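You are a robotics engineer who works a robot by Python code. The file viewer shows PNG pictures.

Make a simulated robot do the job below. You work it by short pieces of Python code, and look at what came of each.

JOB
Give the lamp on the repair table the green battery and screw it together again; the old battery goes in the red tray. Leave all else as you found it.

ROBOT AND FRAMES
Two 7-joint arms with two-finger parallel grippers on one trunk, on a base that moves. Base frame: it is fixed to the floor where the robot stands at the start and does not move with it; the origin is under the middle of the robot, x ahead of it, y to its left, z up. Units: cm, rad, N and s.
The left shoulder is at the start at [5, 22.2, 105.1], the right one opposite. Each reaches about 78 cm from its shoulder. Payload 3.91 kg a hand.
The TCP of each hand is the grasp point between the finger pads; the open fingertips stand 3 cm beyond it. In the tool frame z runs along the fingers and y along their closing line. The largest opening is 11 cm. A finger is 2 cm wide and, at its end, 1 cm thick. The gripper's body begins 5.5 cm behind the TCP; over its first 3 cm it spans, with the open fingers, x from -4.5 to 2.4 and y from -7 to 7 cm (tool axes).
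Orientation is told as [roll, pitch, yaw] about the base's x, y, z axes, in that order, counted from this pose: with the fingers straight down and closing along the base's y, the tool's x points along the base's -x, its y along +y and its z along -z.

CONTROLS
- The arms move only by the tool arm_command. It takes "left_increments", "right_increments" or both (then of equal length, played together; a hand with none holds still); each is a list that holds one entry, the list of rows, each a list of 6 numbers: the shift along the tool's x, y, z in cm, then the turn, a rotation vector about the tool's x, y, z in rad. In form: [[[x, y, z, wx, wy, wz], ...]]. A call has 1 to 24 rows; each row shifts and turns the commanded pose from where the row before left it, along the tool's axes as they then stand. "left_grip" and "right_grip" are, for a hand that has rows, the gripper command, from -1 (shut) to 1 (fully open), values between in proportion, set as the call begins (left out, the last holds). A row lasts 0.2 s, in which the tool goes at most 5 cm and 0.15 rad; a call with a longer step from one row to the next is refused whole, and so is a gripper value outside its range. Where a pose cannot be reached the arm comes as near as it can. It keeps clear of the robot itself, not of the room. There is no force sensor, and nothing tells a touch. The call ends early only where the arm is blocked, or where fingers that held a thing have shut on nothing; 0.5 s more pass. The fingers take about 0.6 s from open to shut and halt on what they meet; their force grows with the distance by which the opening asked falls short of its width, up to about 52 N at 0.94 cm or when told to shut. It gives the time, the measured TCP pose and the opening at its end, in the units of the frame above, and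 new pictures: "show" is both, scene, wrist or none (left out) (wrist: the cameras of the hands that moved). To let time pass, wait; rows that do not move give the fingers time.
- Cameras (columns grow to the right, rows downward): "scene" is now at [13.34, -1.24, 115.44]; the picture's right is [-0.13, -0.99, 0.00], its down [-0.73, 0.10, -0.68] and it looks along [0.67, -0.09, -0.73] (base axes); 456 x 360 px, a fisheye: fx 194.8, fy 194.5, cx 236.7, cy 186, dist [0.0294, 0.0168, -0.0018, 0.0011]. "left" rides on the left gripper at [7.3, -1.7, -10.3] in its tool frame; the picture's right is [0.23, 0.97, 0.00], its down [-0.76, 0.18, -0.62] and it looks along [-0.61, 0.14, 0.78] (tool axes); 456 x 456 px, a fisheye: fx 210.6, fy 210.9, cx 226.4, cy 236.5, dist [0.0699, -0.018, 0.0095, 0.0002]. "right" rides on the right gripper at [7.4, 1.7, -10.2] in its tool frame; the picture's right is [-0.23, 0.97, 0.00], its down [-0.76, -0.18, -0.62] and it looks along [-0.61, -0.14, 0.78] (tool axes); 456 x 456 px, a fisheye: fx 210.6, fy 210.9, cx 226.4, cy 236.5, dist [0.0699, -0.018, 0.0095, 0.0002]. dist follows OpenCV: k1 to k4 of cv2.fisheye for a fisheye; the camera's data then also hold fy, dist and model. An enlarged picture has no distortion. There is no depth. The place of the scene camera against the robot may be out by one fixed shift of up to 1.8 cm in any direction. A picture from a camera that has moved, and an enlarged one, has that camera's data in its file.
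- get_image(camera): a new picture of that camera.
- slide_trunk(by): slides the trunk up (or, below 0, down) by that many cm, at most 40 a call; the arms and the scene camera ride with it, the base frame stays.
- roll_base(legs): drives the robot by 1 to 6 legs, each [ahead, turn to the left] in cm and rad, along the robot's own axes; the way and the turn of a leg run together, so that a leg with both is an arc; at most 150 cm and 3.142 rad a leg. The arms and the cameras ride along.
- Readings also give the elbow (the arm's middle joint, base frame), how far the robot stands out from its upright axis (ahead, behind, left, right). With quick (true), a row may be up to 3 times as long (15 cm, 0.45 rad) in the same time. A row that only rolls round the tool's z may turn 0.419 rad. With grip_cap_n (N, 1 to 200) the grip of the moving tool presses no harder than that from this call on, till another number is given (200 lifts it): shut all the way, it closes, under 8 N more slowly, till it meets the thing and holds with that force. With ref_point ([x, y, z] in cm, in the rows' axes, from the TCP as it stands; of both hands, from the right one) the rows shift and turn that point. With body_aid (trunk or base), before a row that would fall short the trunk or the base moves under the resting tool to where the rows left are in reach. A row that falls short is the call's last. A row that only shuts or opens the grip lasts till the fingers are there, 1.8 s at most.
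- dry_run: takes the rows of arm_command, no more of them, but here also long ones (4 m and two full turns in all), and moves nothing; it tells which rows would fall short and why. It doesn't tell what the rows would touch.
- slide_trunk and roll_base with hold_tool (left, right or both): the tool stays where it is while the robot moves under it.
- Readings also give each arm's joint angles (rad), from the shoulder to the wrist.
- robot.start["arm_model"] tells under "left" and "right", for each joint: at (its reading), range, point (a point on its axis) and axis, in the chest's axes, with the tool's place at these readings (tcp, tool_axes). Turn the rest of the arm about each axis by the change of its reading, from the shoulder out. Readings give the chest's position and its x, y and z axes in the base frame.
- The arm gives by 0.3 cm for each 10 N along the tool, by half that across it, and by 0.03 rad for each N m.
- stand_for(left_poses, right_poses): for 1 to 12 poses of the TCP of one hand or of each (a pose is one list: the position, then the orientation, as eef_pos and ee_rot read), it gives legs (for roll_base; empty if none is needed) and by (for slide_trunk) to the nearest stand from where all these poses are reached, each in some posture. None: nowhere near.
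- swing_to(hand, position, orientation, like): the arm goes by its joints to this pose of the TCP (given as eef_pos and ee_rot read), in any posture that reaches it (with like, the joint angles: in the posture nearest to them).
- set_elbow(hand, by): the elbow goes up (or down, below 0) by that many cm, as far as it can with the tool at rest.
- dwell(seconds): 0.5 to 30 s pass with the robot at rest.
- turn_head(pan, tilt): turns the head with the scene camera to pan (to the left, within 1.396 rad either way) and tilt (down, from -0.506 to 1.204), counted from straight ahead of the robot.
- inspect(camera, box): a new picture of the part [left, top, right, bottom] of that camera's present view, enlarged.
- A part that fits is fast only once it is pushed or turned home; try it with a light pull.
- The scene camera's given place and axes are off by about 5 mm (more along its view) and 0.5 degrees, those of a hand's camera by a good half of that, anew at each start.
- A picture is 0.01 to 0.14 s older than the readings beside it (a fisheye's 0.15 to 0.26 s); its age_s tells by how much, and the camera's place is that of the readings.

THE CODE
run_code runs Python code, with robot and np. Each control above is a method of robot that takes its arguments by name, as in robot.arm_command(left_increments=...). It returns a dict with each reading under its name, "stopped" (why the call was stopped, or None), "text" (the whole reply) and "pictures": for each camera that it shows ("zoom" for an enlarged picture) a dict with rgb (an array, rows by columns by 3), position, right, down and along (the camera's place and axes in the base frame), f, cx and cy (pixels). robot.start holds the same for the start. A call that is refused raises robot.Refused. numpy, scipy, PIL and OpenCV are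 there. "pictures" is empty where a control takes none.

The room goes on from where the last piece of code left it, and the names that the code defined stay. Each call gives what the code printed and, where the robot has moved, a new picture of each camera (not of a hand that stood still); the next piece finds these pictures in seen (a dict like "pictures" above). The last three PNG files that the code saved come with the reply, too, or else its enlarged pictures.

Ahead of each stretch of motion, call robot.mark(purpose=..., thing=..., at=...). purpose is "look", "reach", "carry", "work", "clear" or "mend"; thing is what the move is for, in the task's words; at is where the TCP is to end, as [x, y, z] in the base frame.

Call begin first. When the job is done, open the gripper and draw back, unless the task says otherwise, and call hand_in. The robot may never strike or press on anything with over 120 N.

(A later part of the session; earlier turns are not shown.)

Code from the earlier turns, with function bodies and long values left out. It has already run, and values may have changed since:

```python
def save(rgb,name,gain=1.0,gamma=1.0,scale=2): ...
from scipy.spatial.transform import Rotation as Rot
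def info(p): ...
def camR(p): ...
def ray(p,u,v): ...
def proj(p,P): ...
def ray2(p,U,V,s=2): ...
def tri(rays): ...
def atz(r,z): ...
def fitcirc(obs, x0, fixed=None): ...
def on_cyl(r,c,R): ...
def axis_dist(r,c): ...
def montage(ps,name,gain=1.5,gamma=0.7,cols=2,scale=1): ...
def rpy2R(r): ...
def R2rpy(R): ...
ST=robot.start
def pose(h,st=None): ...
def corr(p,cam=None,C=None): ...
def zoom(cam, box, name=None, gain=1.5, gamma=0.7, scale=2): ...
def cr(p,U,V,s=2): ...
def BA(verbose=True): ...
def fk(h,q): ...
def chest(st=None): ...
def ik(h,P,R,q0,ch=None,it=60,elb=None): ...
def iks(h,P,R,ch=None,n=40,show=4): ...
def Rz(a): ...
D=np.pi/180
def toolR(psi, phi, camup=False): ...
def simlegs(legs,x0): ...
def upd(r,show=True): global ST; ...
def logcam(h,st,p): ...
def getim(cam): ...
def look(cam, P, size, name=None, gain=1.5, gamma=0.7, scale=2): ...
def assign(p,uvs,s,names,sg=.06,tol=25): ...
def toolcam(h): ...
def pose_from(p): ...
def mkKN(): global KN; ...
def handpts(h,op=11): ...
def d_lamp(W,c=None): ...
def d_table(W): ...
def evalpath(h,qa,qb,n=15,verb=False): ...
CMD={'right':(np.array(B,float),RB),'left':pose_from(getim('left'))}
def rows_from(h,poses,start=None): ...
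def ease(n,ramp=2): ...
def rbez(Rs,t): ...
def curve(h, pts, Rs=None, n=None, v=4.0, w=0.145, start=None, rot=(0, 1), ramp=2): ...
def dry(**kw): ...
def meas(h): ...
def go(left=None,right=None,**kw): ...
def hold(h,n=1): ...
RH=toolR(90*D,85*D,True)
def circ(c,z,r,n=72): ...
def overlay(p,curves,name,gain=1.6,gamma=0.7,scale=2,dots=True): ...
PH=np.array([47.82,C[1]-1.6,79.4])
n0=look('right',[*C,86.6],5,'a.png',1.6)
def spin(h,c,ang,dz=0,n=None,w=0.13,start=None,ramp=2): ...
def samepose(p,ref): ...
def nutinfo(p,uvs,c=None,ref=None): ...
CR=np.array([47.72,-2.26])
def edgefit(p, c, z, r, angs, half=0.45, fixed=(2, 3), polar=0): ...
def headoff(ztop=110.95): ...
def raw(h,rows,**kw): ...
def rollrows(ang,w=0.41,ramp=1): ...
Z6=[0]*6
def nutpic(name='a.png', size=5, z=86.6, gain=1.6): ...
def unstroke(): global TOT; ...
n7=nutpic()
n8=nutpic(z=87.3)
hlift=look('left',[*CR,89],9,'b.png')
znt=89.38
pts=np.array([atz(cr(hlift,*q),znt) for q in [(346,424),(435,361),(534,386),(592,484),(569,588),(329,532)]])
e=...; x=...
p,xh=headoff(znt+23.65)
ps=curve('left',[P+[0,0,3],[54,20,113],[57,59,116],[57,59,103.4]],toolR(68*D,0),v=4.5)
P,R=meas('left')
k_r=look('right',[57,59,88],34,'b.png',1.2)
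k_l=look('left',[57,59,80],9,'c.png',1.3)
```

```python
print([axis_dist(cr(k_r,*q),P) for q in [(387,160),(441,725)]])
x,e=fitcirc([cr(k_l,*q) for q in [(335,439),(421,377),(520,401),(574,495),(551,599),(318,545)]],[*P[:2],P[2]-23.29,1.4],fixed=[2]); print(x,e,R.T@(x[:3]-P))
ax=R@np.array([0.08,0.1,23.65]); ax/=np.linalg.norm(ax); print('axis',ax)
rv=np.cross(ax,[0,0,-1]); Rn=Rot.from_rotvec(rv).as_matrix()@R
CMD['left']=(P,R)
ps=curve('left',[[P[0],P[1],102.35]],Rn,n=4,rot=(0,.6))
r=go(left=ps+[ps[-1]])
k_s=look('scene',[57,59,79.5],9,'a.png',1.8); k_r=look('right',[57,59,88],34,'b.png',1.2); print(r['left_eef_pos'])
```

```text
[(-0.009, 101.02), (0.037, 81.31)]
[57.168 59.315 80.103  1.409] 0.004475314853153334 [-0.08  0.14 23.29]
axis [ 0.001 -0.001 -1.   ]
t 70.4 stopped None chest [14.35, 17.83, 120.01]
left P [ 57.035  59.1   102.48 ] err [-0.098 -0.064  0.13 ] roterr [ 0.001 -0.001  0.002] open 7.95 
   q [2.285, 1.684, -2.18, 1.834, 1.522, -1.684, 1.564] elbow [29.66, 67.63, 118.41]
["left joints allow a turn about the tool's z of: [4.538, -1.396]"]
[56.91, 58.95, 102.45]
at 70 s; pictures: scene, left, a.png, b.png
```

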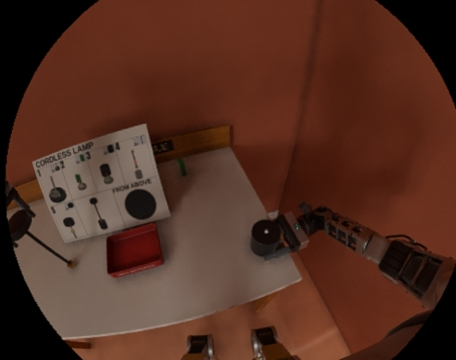

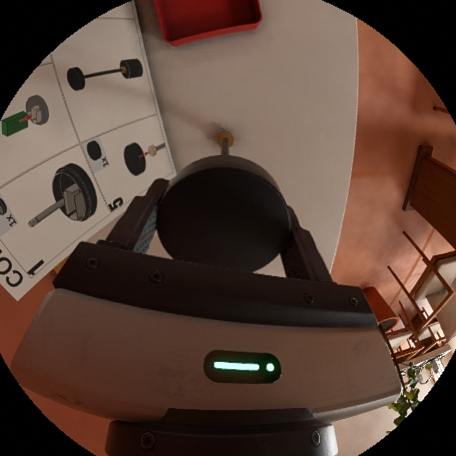

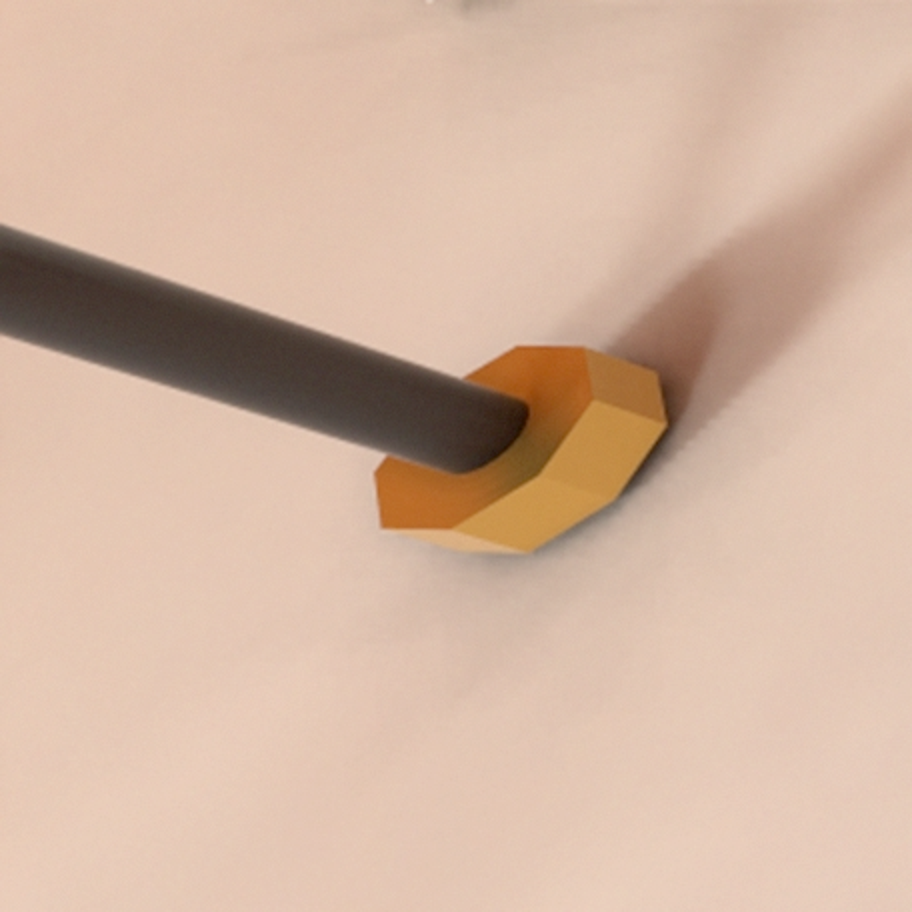

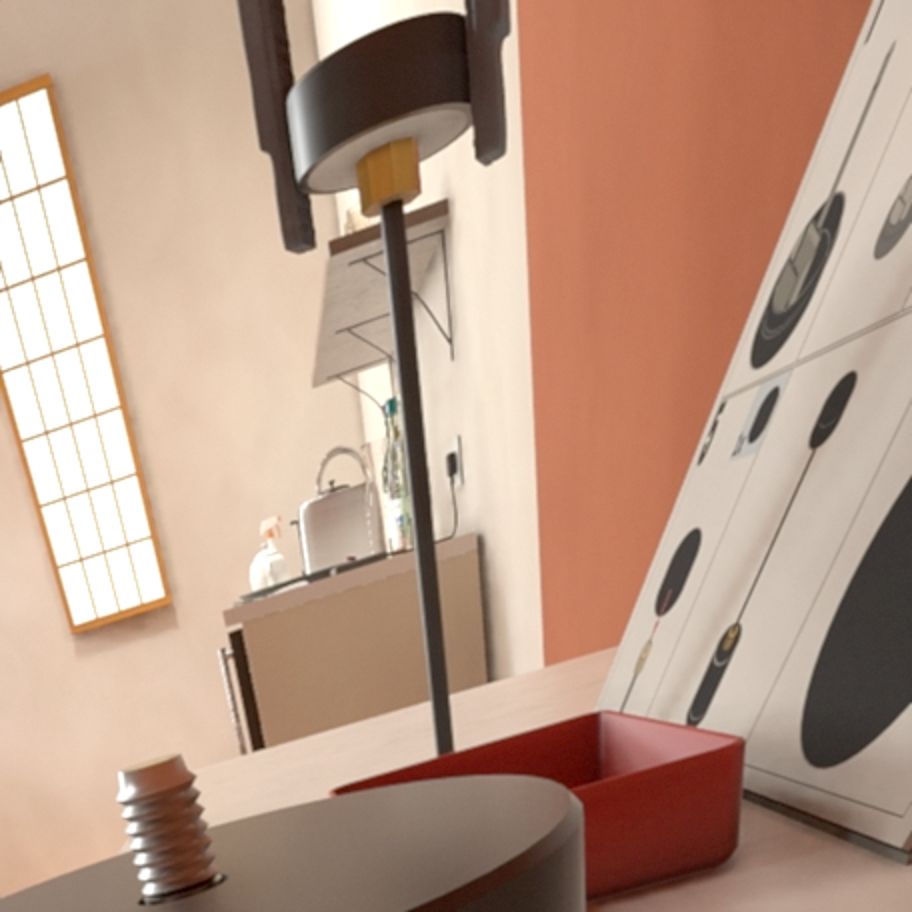

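```python
k_s0=k_s
r=raw('left',[[0,0,0.22,0,0,0],Z6,Z6])
k_s=look('scene',[57,59,79.5],9,'a.png',1.8)
```

```text
t 71.1 stopped None chest [14.34, 17.81, 120.01]
left P [ 57.085  58.946 102.313] [56.93, 58.95, 102.37] toolz [ 0.005  0.001 -1.   ] yaw 67.8 open 7.95 
   q [2.283, 1.682, -2.18, 1.833, 1.522, -1.681, 1.564] elbow [29.66, 67.63, 118.41]
["left joints allow a turn about the tool's z of: [4.538, -1.396]"]
at 71 s; pictures: scene, a.png
```

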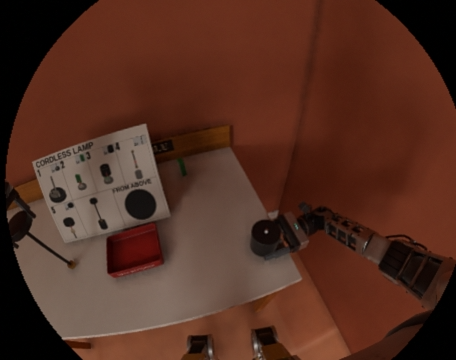

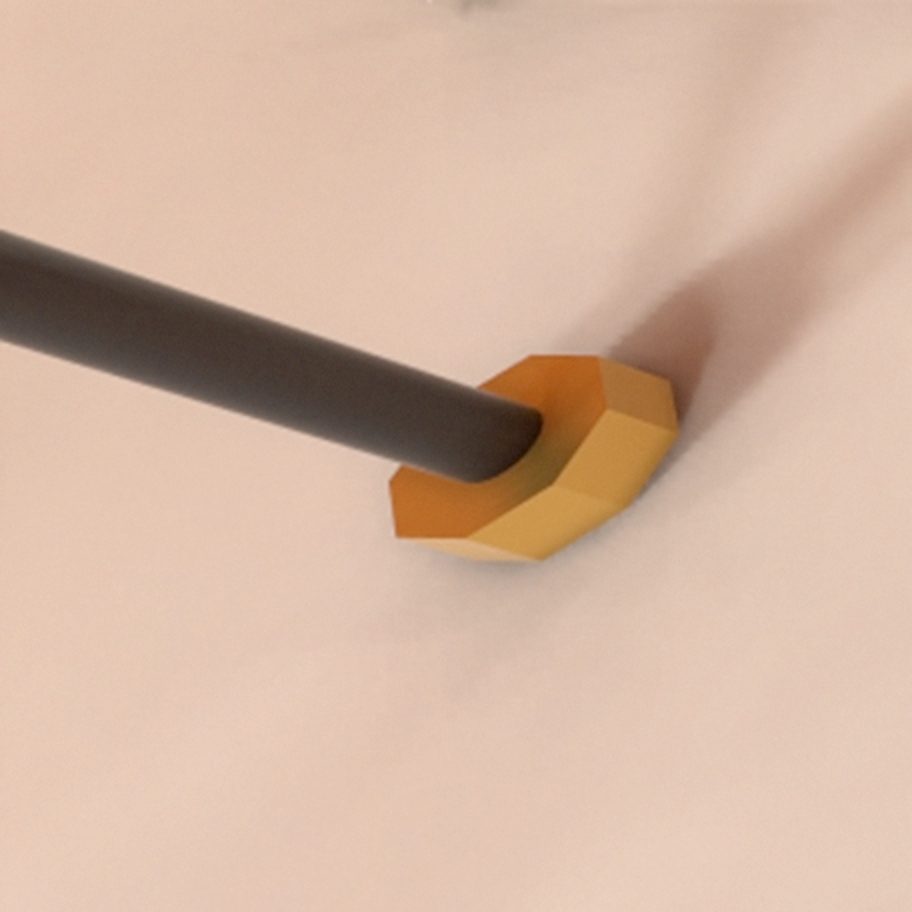

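```python
PPARK=meas('left'); QPARK=ST['left_joint angles']
hp0=look('left',[57,59,80],9)
robot.mark(purpose='clear',thing='lamp stem with head',at=[57,59,109])
r=raw('left',[Z6]*4,left_grip=0.62)
hp1=look('left',[57,59,80],9,'a.png',1.3)
p,xh=headoff(102.8) if False else (None,None)
k_r=look('right',[57,59,88],34,'b.png',1.2)
```

```text
t 72.3 stopped None chest [14.35, 17.82, 120.01]
left P [ 57.017  58.972 102.245] [57.1, 58.93, 102.14] toolz [ 0.006  0.002 -1.   ] yaw 67.8 open 8.96 
   q [2.281, 1.682, -2.182, 1.834, 1.522, -1.677, 1.564] elbow [29.66, 67.63, 118.41]
["left joints allow a turn about the tool's z of: [4.538, -1.396]"]
at 72 s; pictures: scene, left, a.png, b.png
```

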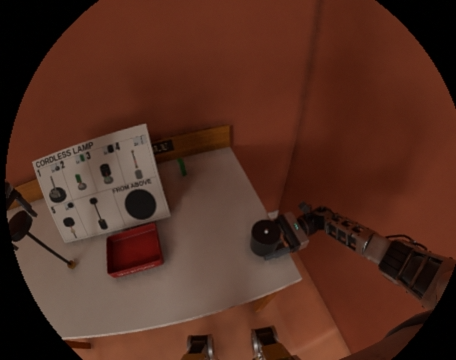

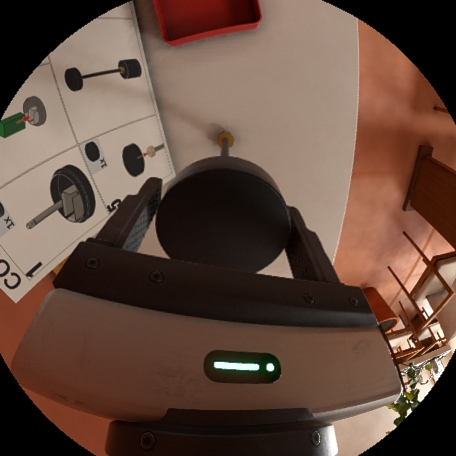

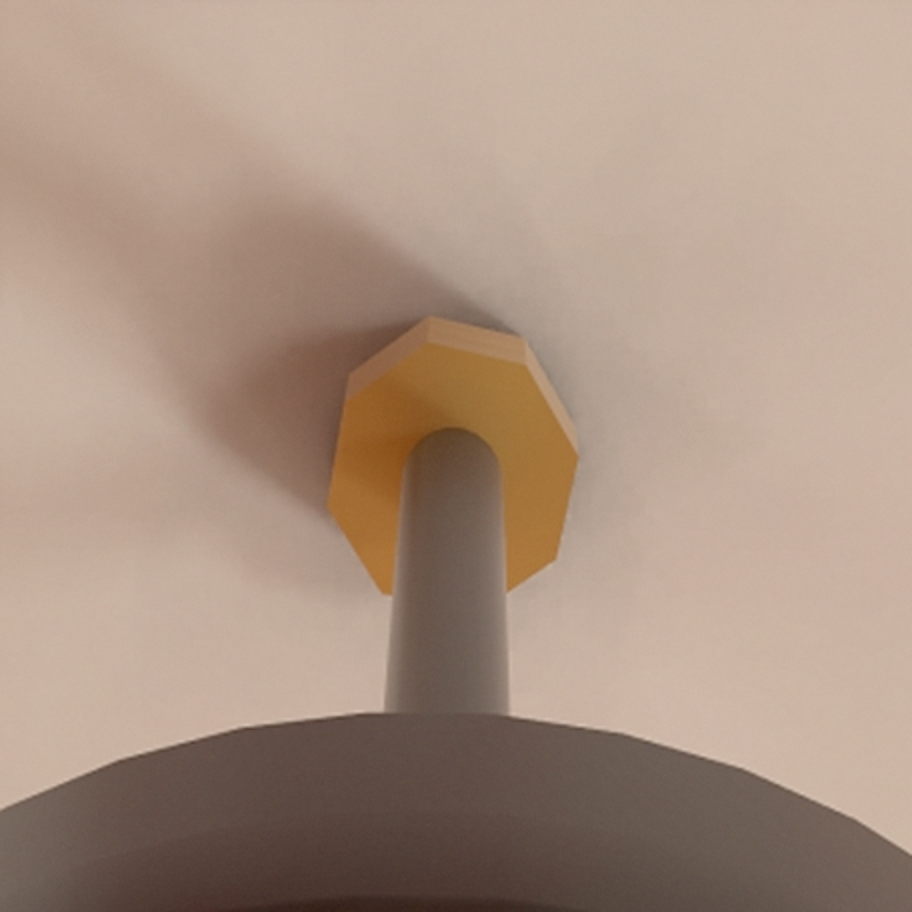

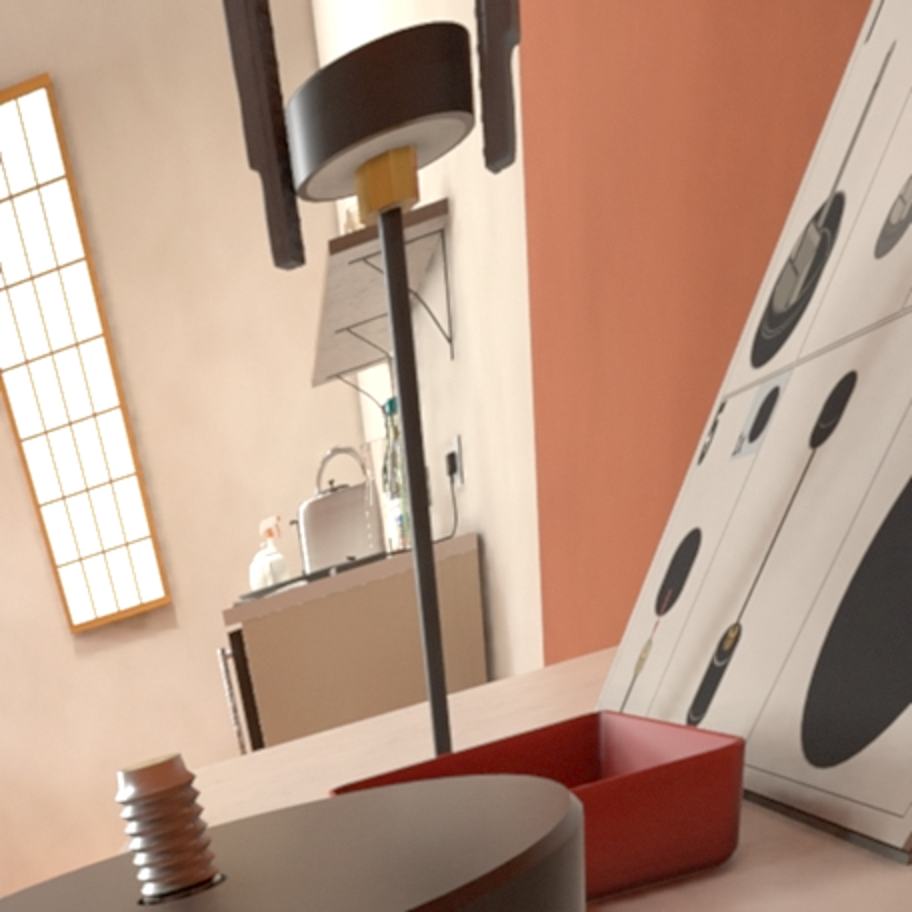

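```python
P,R=meas('left'); CMD['left']=(P,R); CMD['right']=(PH,RH)
CC=np.array([47.72,-2.22])
ps=curve('left',[P+[0,0,7]+2*R[:,0],[53,45,110],[48,-2,108],[*CC,98],[*CC,89.5]],toolR(50*D,0),v=4.6,rot=(0.2,0.9))
print(len(ps)); print(np.array([p_[0] for p_ in ps]))
d=dry(left=ps)
if 'every row' in d['text']:
    robot.mark(purpose='reach',thing='lamp cover',at=[*map(float,CC),85.0])
    r=go(left=ps+[ps[-1]],right=hold('right',len(ps)+1),left_grip=0.9,grip_cap_n=9)
    c_l=look('left',[*CC,85.9],12); overlay(c_l,[circ(CC,85.85,3.82),circ(CC,86.95,.25)],'a.png')
```

```text
18
[[ 56.815  58.385 103.606]
 [ 56.25   56.189 105.528]
 [ 55.395  52.005 106.923]
 [ 54.614  47.614 107.547]
 [ 53.887  43.174 107.793]
 [ 53.2    38.721 107.795]
 [ 52.543  34.266 107.605]
 [ 51.91   29.819 107.248]
 [ 51.299  25.385 106.728]
 [ 50.706  20.972 106.032]
 [ 50.13   16.594 105.137]
 [ 49.573  12.271 103.995]
 [ 49.037   8.049 102.519]
 [ 48.532   4.03  100.554]
 [ 48.088   0.504  97.806]
 [ 47.793  -1.75   93.964]
 [ 47.725  -2.198  91.002]
 [ 47.72   -2.22   89.5  ]]
every row is in reach
t 76.5 stopped None chest [14.27, 17.81, 120.05]
left P [47.607 -2.292 89.527] err [-0.113 -0.072  0.027] roterr [-0.001  0.002 -0.001] open 10.44 
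   q [1.62, -0.243, -2.028, 1.33, 1.744, -1.129, 2.602] elbow [50.26, 24.37, 120.35]
right P [47.691 -3.731 79.392] err [-0.129  0.129 -0.008] roterr [ 0.001 -0.005 -0.001] open 7.7 
   q [0.449, 0.565, -0.869, 0.939, -0.777, 1.497, -2.121] elbow [23.96, -21.88, 97.13]
["left joints allow a turn about the tool's z of: [5.585, -0.349]", "right joints allow a turn about the tool's z of: [5.585, -0.873]"]
at 77 s; pictures: scene, left, a.png
```

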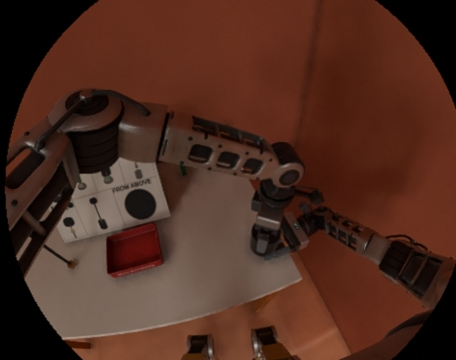

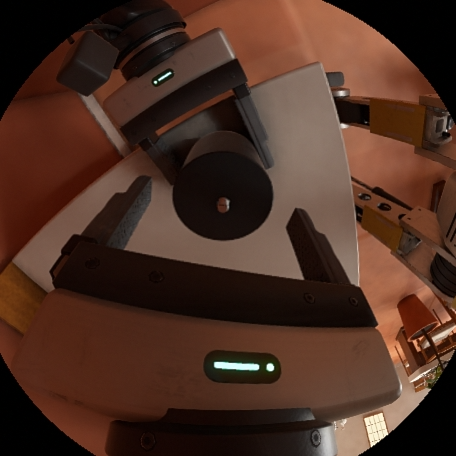

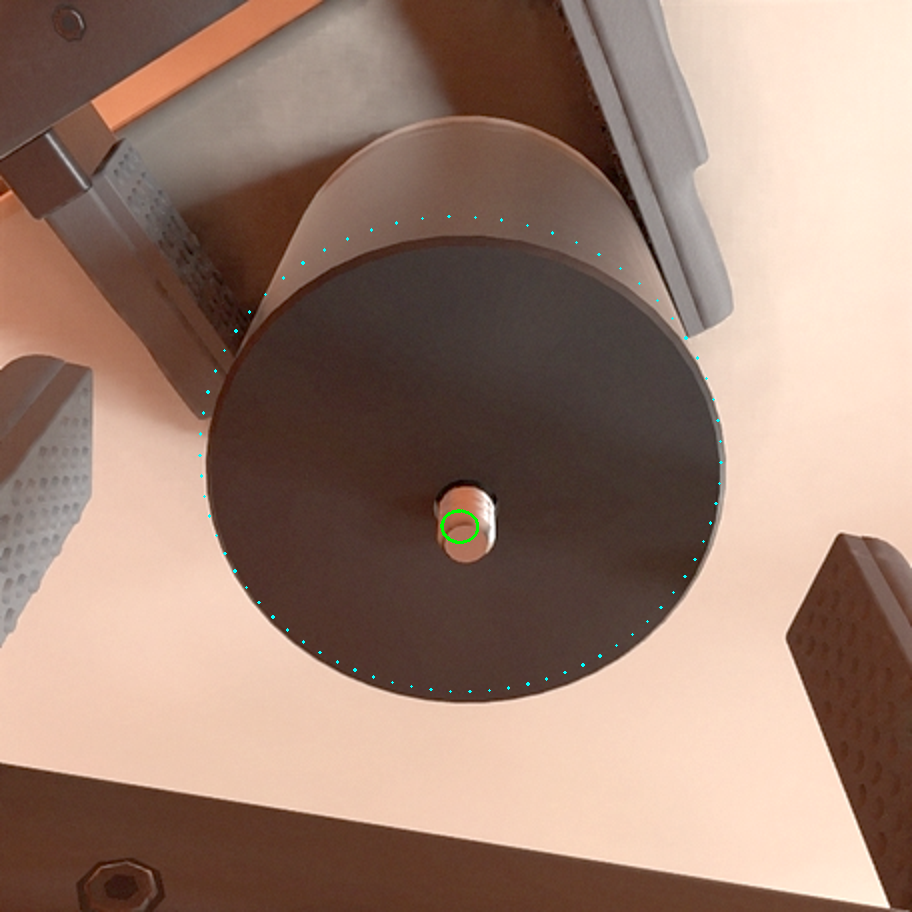

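```python
cl=[(206,470),(235,355),(330,270),(470,236),(600,268),(690,350),(725,470),(690,585),(590,675),(470,702),(340,672),(240,580)]
print(fitcirc([cr(c_l,*q) for q in cl],[*CC,85.8,3.85],fixed=[3]),fitcirc([cr(c_l,*q) for q in cl],[*CC,85.75,3.85],fixed=[2]))
P,R=meas('left'); CMD['left']=(P,R)
x,e=fitcirc([cr(c_l,*q) for q in cl],[*CC,85.75,3.85],fixed=[2])
ps=curve('left',[[x[0],x[1],85.0]],toolR(50*D,0),n=3,ramp=1)
r=go(left=ps+[ps[-1]],left_grip=0.7)
c_l=look('left',[*CC,85.9],12)
P,R=meas('left'); a0=np.arctan2(R[1,0],R[0,0])
x,q=edgefit(c_l,P[:2],85.75,3.83,a0+np.linspace(-125,125,40)*D); print(x,q,x[:2]-P[:2])
overlay(c_l,[circ(x,x[2],x[3])],'a.png')
c_r=getim('right'); save(c_r['rgb'],'b.png',1.6,.7)
```

```text
(array([47.769, -1.959, 85.787,  3.85 ]), np.float64(0.029666921647641065)) (array([47.779, -1.941, 85.75 ,  3.86 ]), np.float64(0.029810570055516905))
t 77.8 stopped None chest [14.36, 17.91, 120.17]
left P [47.844 -1.79  85.154] err [0.066 0.151 0.154] roterr [ 0.     0.002 -0.003] open 9.44 
   q [1.485, -0.239, -2.051, 1.265, 1.634, -1.108, 2.592] elbow [49.87, 23.91, 116.46]
["left joints allow a turn about the tool's z of: [5.585, -0.349]"]
[47.719 -1.915 85.75   3.83 ] 0.38 [-0.125 -0.125]
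at 78 s; pictures: scene, left, a.png, b.png
```

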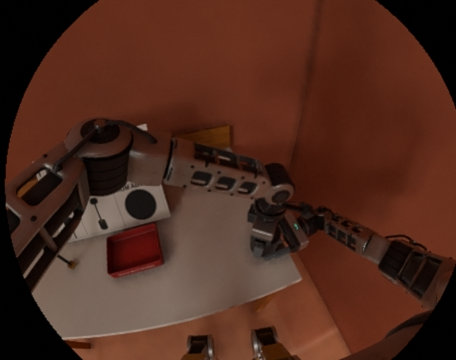

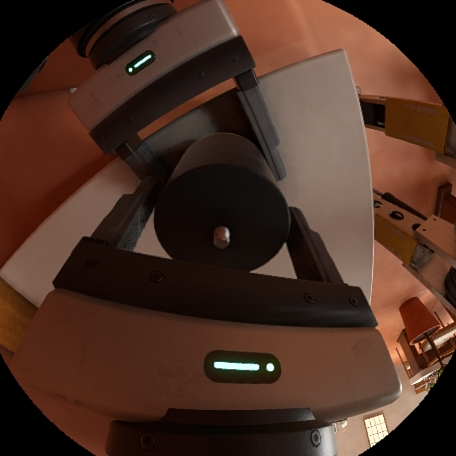

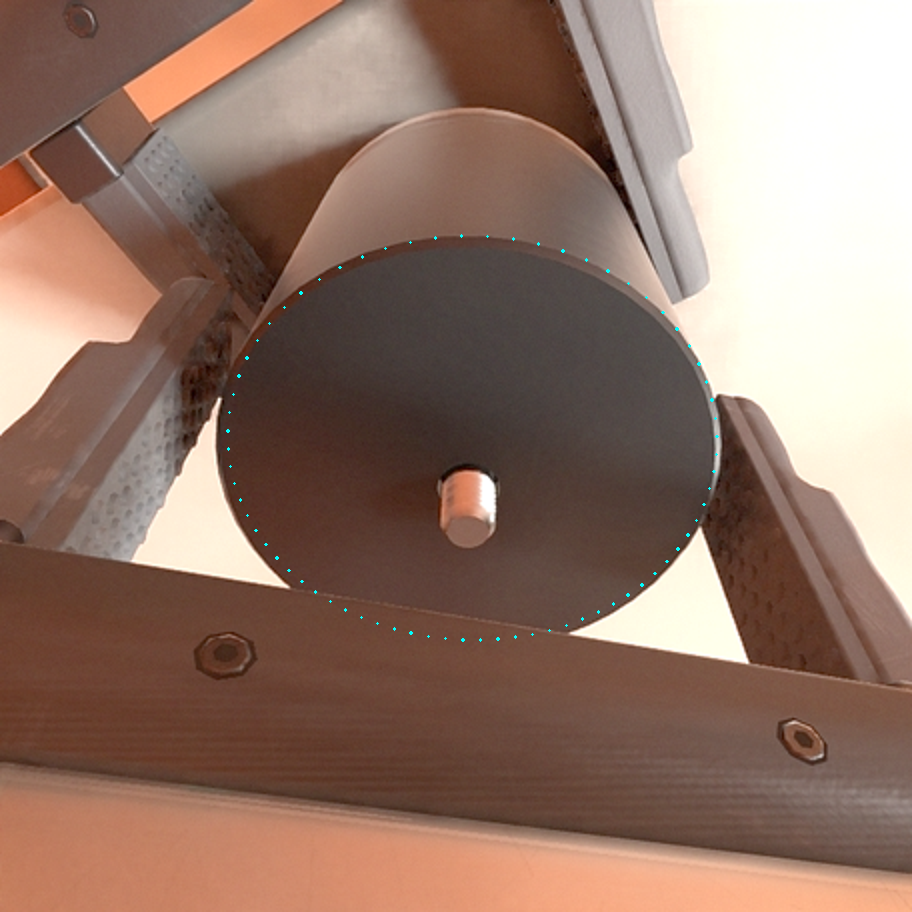

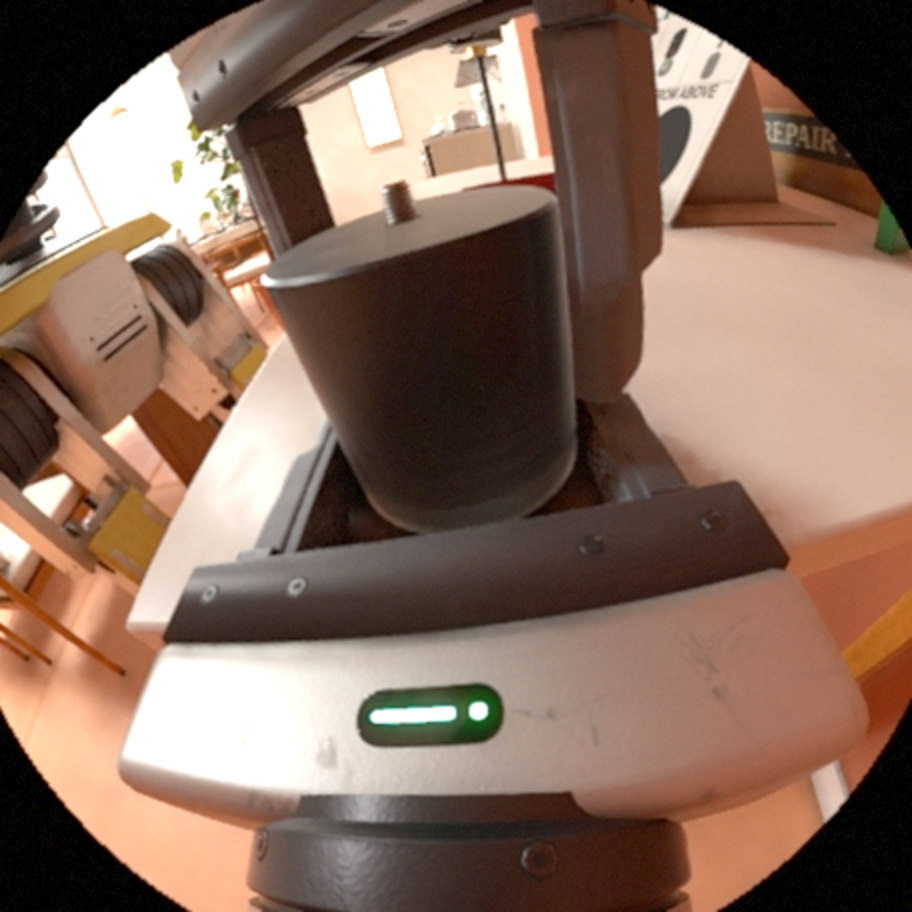

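```python
P,R=meas('left')
r=raw('left',[list(R.T@[-0.06,-0.12,0])+[0,0,0],Z6,Z6,Z6],left_grip=-1,grip_cap_n=30)
PCOV=meas('left'); QCOV=ST['left_joint angles']; cov_l=look('left',[*CC,84],12); cov_r=look('right',[*CC,83],11); cov_s=look('scene',[*CC,82],14)
robot.mark(purpose='carry',thing='lamp cover',at=[45,16,83.8])
r=raw('left',[[0,0,-z,0,0,0] for z in (0.3,0.6,0.9,0.7,0.3)]+[Z6])
look('right',[*CC,82],12,'a.png',2.0,0.6); look('scene',[*CC,82],16,'b.png',2.2,0.6); print(r['right_eef_pos'],r['right_opening'])
```

```text
t 79.1 stopped None chest [14.37, 17.92, 120.17]
left P [47.904 -1.989 84.898] [47.8, -1.88, 84.85] toolz [ 0.002 -0.002 -1.   ] yaw 50.0 open 7.66 
   q [1.482, -0.244, -2.051, 1.258, 1.628, -1.105, 2.594] elbow [49.49, 24.01, 116.6]
["left joints allow a turn about the tool's z of: [5.585, -0.349]"]
t 80.5 stopped None chest [14.32, 17.93, 120.17]
left P [47.875 -2.068 87.542] [47.76, -1.94, 87.68] toolz [-0.005  0.002 -1.   ] yaw 50.0 open 7.64 
   q [1.534, -0.223, -2.002, 1.302, 1.656, -1.155, 2.599] elbow [50.46, 24.23, 118.39]
["left joints allow a turn about the tool's z of: [5.585, -0.349]"]
[47.75, -3.69, 79.56] 7.7
at 81 s; pictures: scene, left, a.png, b.png
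```

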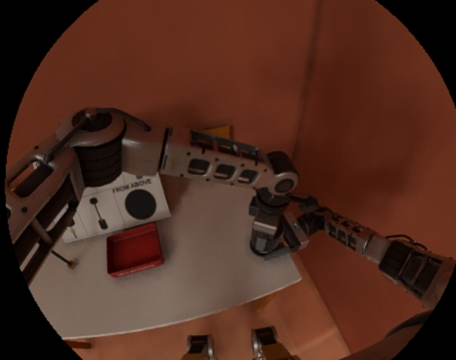

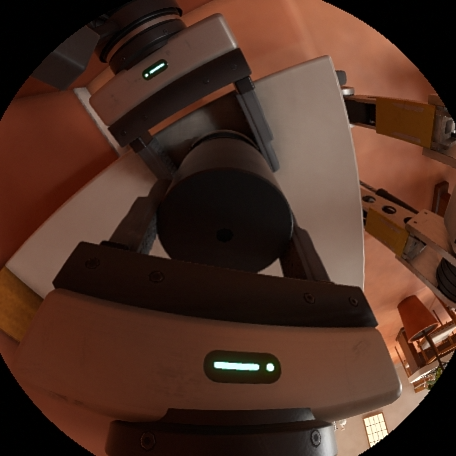

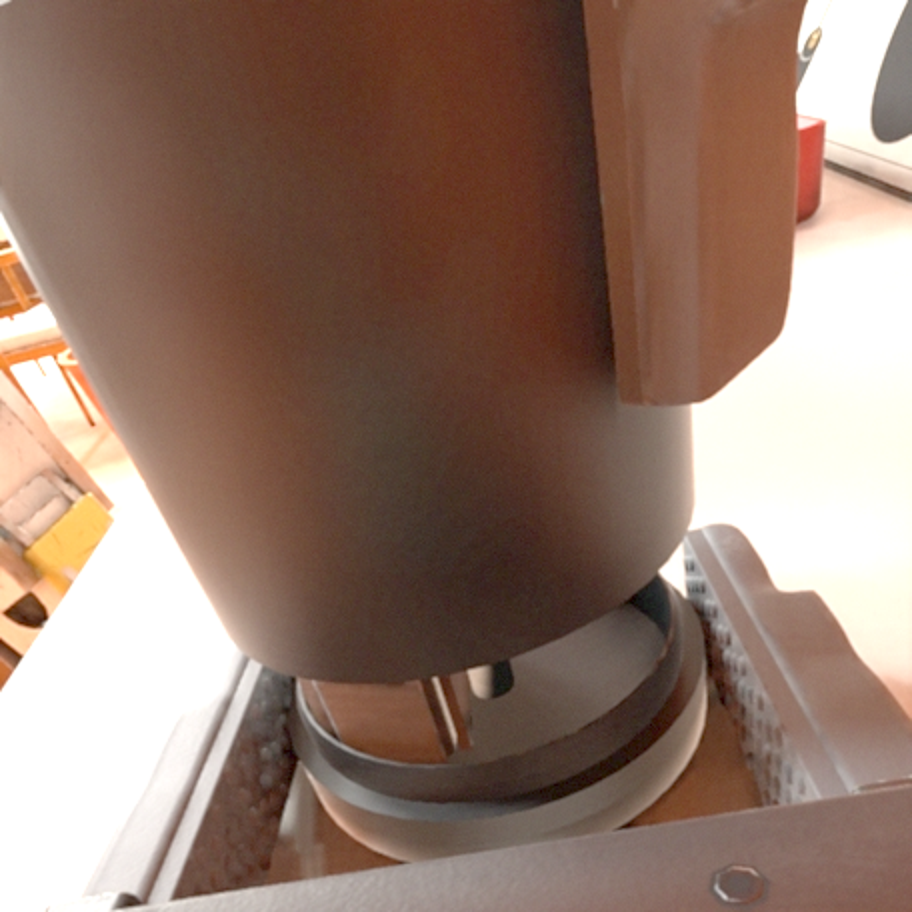

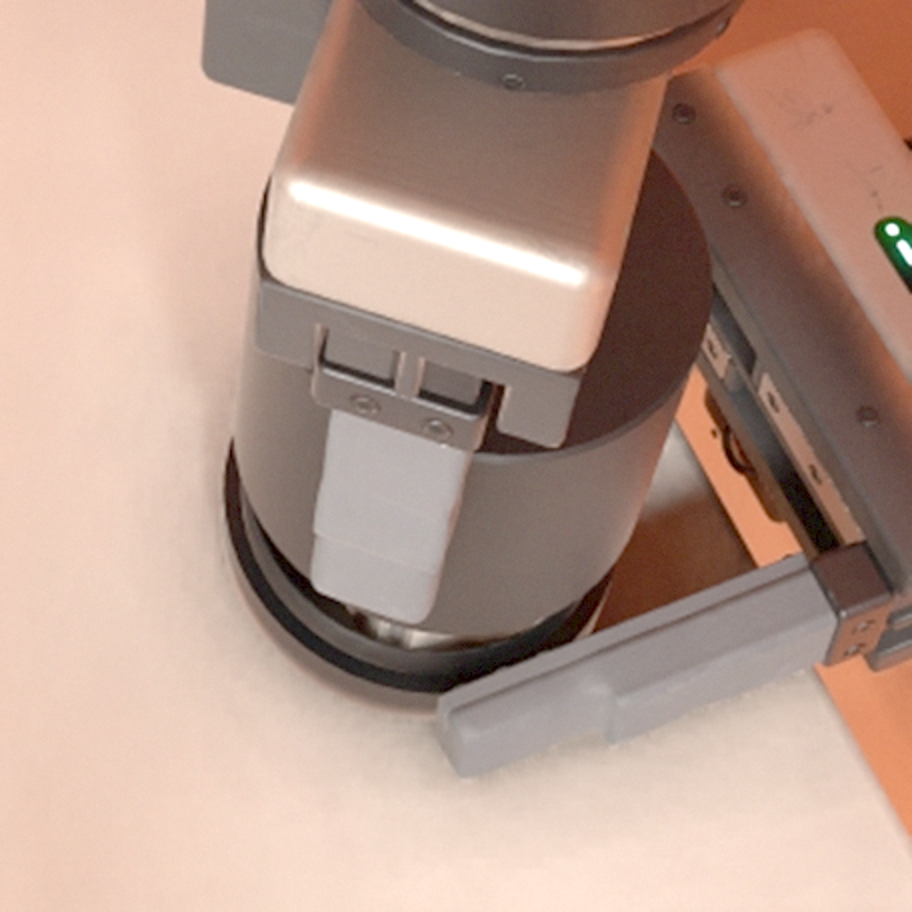

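```python
def poly(h,pts,Rn=None,rad=3.0,v=4.0,w=0.145,rot=(0,1),ramp=2,start=None,n=None):
    # polyline with rounded corners
    P0,Ra=start or CMD[h]; W=[np.array(P0)]+[np.array(p,float) for p in pts]
    rads=rad if isinstance(rad,(list,tuple)) else [rad]*(len(W)-2)
    S=[W[0]]
    for i in range(1,len(W)-1):
        ra=rads[i-1]; ra,rb=(ra if isinstance(ra,tuple) else (ra,ra))
        a=W[i]+(W[i-1]-W[i])/np.linalg.norm(W[i-1]-W[i])*ra; b=W[i]+(W[i+1]-W[i])/np.linalg.norm(W[i+1]-W[i])*rb
        S+=[(1-t)**2*a+2*t*(1-t)*W[i]+t*t*b for t in np.linspace(0,1,30)]
    S=np.array(S+[W[-1]]); L=np.concatenate([[0],np.cumsum(np.linalg.norm(np.diff(S,axis=0),axis=1)+1e-9)])
    Rl=[Ra]+([] if Rn is None else (Rn if isinstance(Rn,list) else [Rn]))
    for m in ([n] if n else range(1,80)):
        poses=[(np.array([np.interp(s_*L[-1],L,S[:,j]) for j in range(3)]),rbez(Rl,np.clip((s_-rot[0])/(rot[1]-rot[0]),0,1))) for s_ in ease(m,ramp)]
        rw=np.array(rows_from(h,poses,(P0,Ra)))
        if n or (np.linalg.norm(rw[:,:3],axis=1).max()<=v and np.linalg.norm(rw[:,3:],axis=1).max()<=w): return poses
P,R=meas('left'); P=(P+np.array(ST['left_eef_pos']))/2; CMD['left']=(P,R)
ps=poly('left',[[47.85,-1.97,97],[44,19,97],[44,19,84.3]],toolR(50*D,0),rad=[(2.5,5),(10,12)],v=3.2)
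ps+=[(np.array([44,19,83.85]),ps[-1][1]),(np.array([44,19,83.55]),ps[-1][1])]
print(np.array([p_[0] for p_ in ps]))
d=dry(left=ps)
if 'every row' in d['text']:
    robot.mark(purpose='carry',thing='lamp cover',at=[44,19,83.7])
    r=go(left=ps+[ps[-1]]); print(r['left_eef_pos'])
    b_r=look('right',[*CC,82.5],12,'a.png',1.7,0.6); b_s=look('scene',[*CC,82],12,'b.png',2.0,0.6); look('right',[44,19,81],12,'c.png',1.5)
```

```text
[[47.821 -2.    88.667]
 [47.829 -1.992 90.779]
 [47.839 -1.981 93.947]
 [47.586 -0.542 96.468]
 [47.027  2.513 96.994]
 [46.455  5.629 97.   ]
 [45.883  8.745 97.   ]
 [45.314 11.844 96.737]
 [44.783 14.734 95.599]
 [44.373 16.969 93.424]
 [44.13  18.291 90.569]
 [44.022 18.882 87.464]
 [44.001 18.995 85.356]
 [44.    19.    84.3  ]
 [44.    19.    83.85 ]
 [44.    19.    83.55 ]]
every row is in reach
t 84.1 stopped None chest [14.32, 17.93, 120.12]
left P [44.03  19.088 83.514] err [ 0.03   0.088 -0.036] roterr [-0.001 -0.003  0.001] open 7.64 
   q [1.372, 0.459, -2.033, 2.086, 1.114, -1.201, 2.84] elbow [52.73, 44.13, 113.63]
["left joints allow a turn about the tool's z of: [6.109, -0.873]"]
[44.01, 19.03, 83.45]
at 84 s; pictures: scene, left, a.png, b.png, c.png
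```

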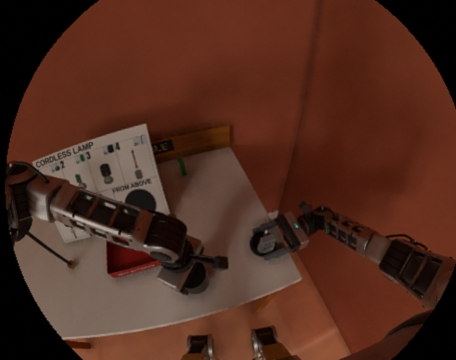

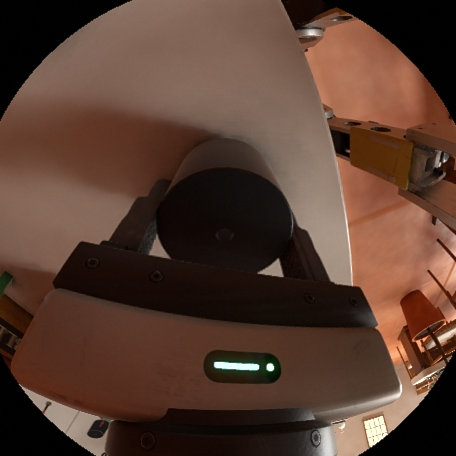

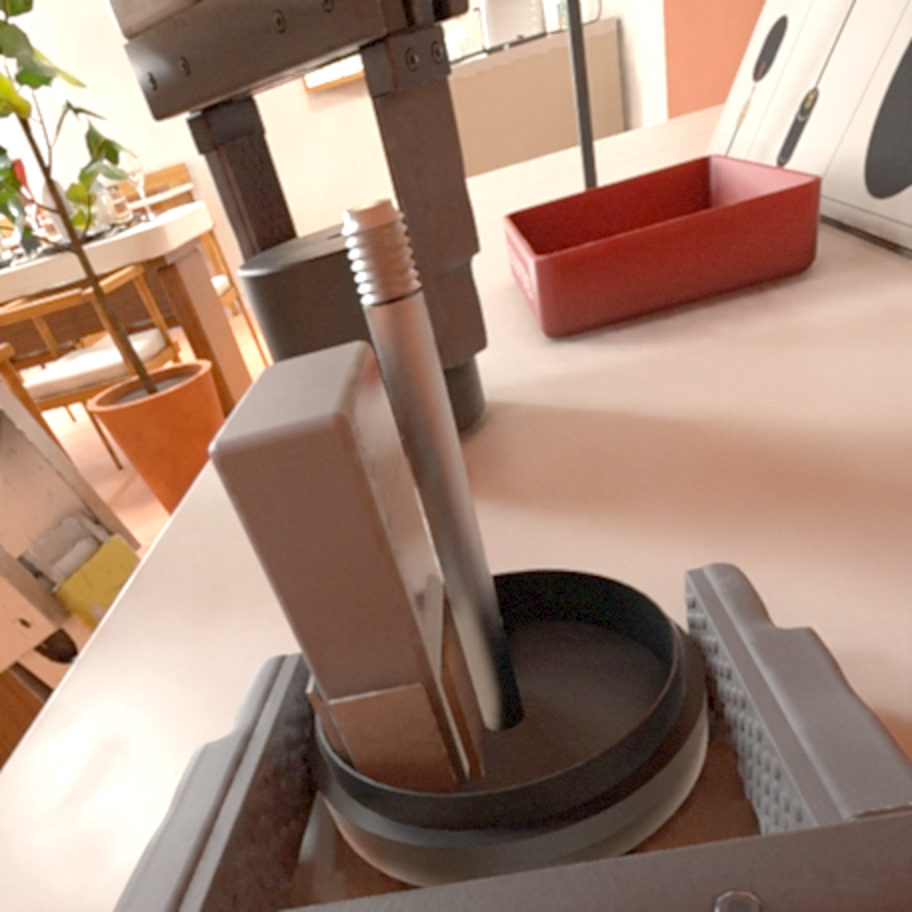

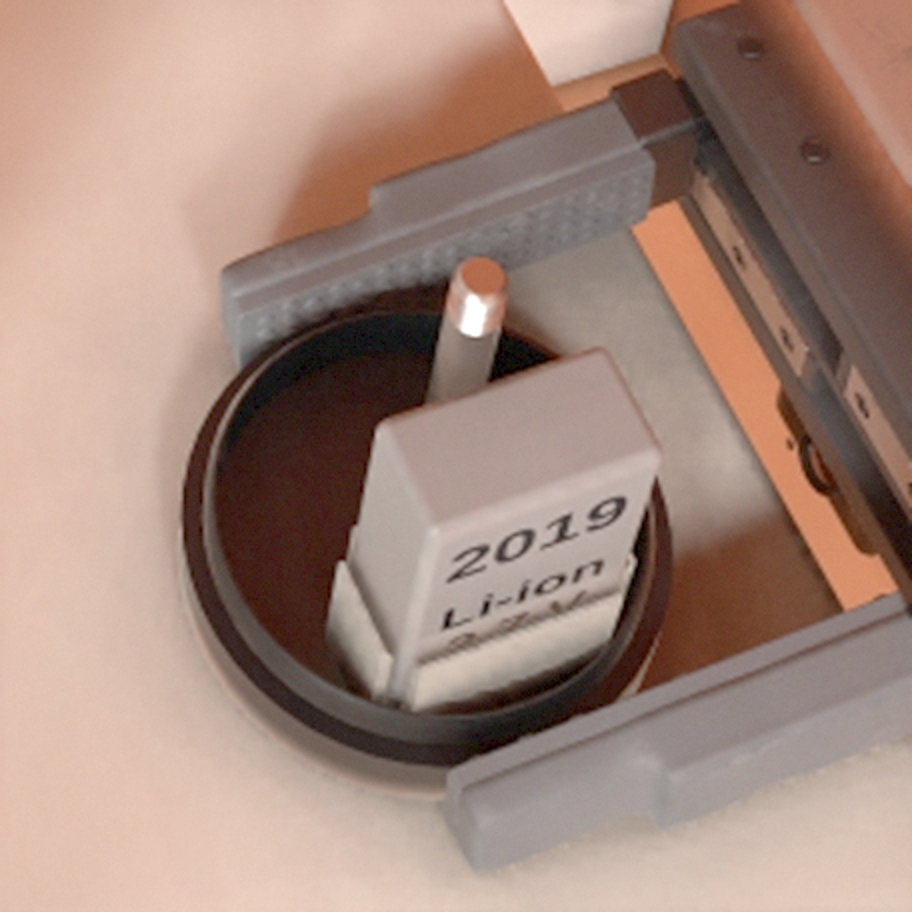

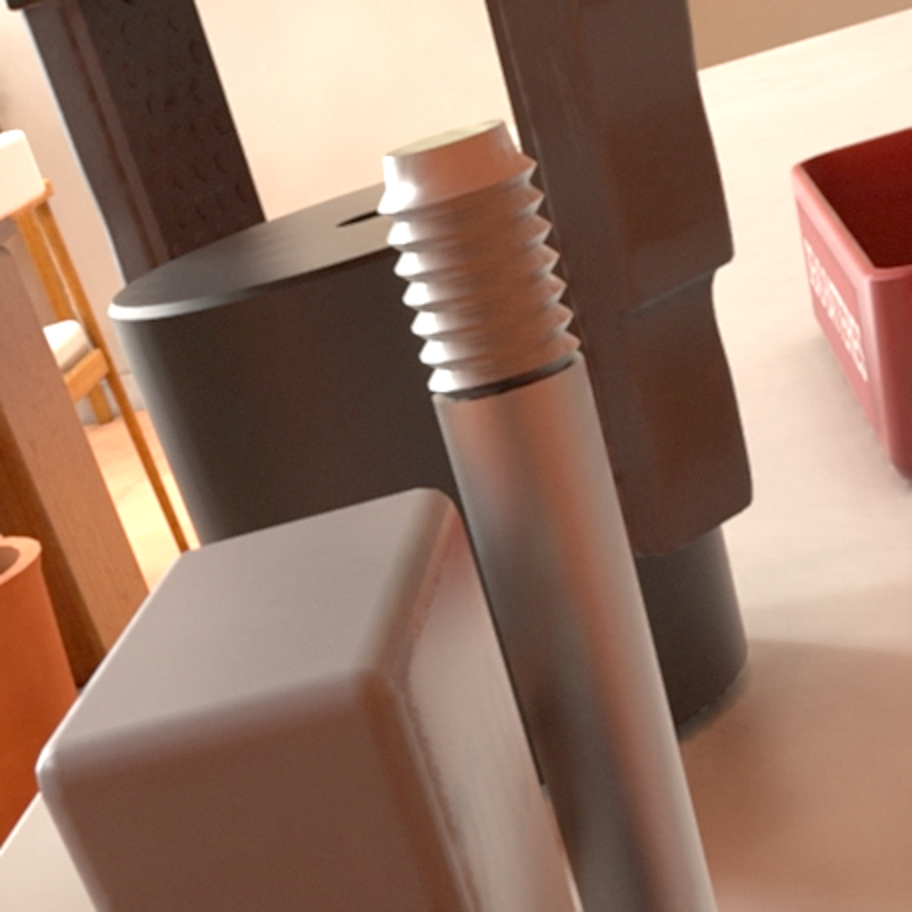

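```python
post=tri([cr(b_r,367,205),cr(b_s,482,276)]); print('post',post)
ob=[tri([cr(b_r,*a),cr(b_s,*b)]) for a,b in [((207,446),(663,452)),((349,410),(606,345)),((368,338),(375,422)),((272,363),(432,530))]]
for o in ob: print(o)
OB=np.array([o[0] for o in ob]); print(OB.mean(0), np.degrees(np.arctan2(*((OB[2]+OB[3]-OB[0]-OB[1])[[1,0]]))))
cb=post[0][:2]
print('disc',on_cyl(cr(b_r,500,838),cb,3.85),on_cyl(cr(b_r,490,790),cb,3.5))
print('clip',tri([cr(b_r,307,691),cr(b_s,628,591)]),tri([cr(b_r,327,701),cr(b_s,638,566)]))
b_r2=look('right',[46.5,-3,80.5],6,'a.png',2.2,0.6); b_s2=look('scene',[46.3,-2,81.5],7,'b.png',2.0,0.7); look('scene',[44,19,79],11,'c.png',2.0,0.7)
```

```text
post (array([47.582, -2.22 , 86.974]), [0.01, 0.01])
(array([45.05 , -4.019, 85.252]), [0.0, 0.0])
(array([46.88 , -4.025, 85.23 ]), [0.06, 0.06])
(array([46.818, -0.401, 85.247]), [0.01, 0.01])
(array([45.144, -0.457, 85.244]), [0.06, 0.06])
[45.973 -2.225 85.243] 89.74457550902716
disc [47.519 -6.069 79.402] [47.527 -5.719 80.114]
clip (array([44.801, -3.978, 81.348]), [0.0, 0.0]) (array([45.147, -4.307, 81.294]), [0.02, 0.02])
at 84 s; pictures: a.png, b.png, c.png
```

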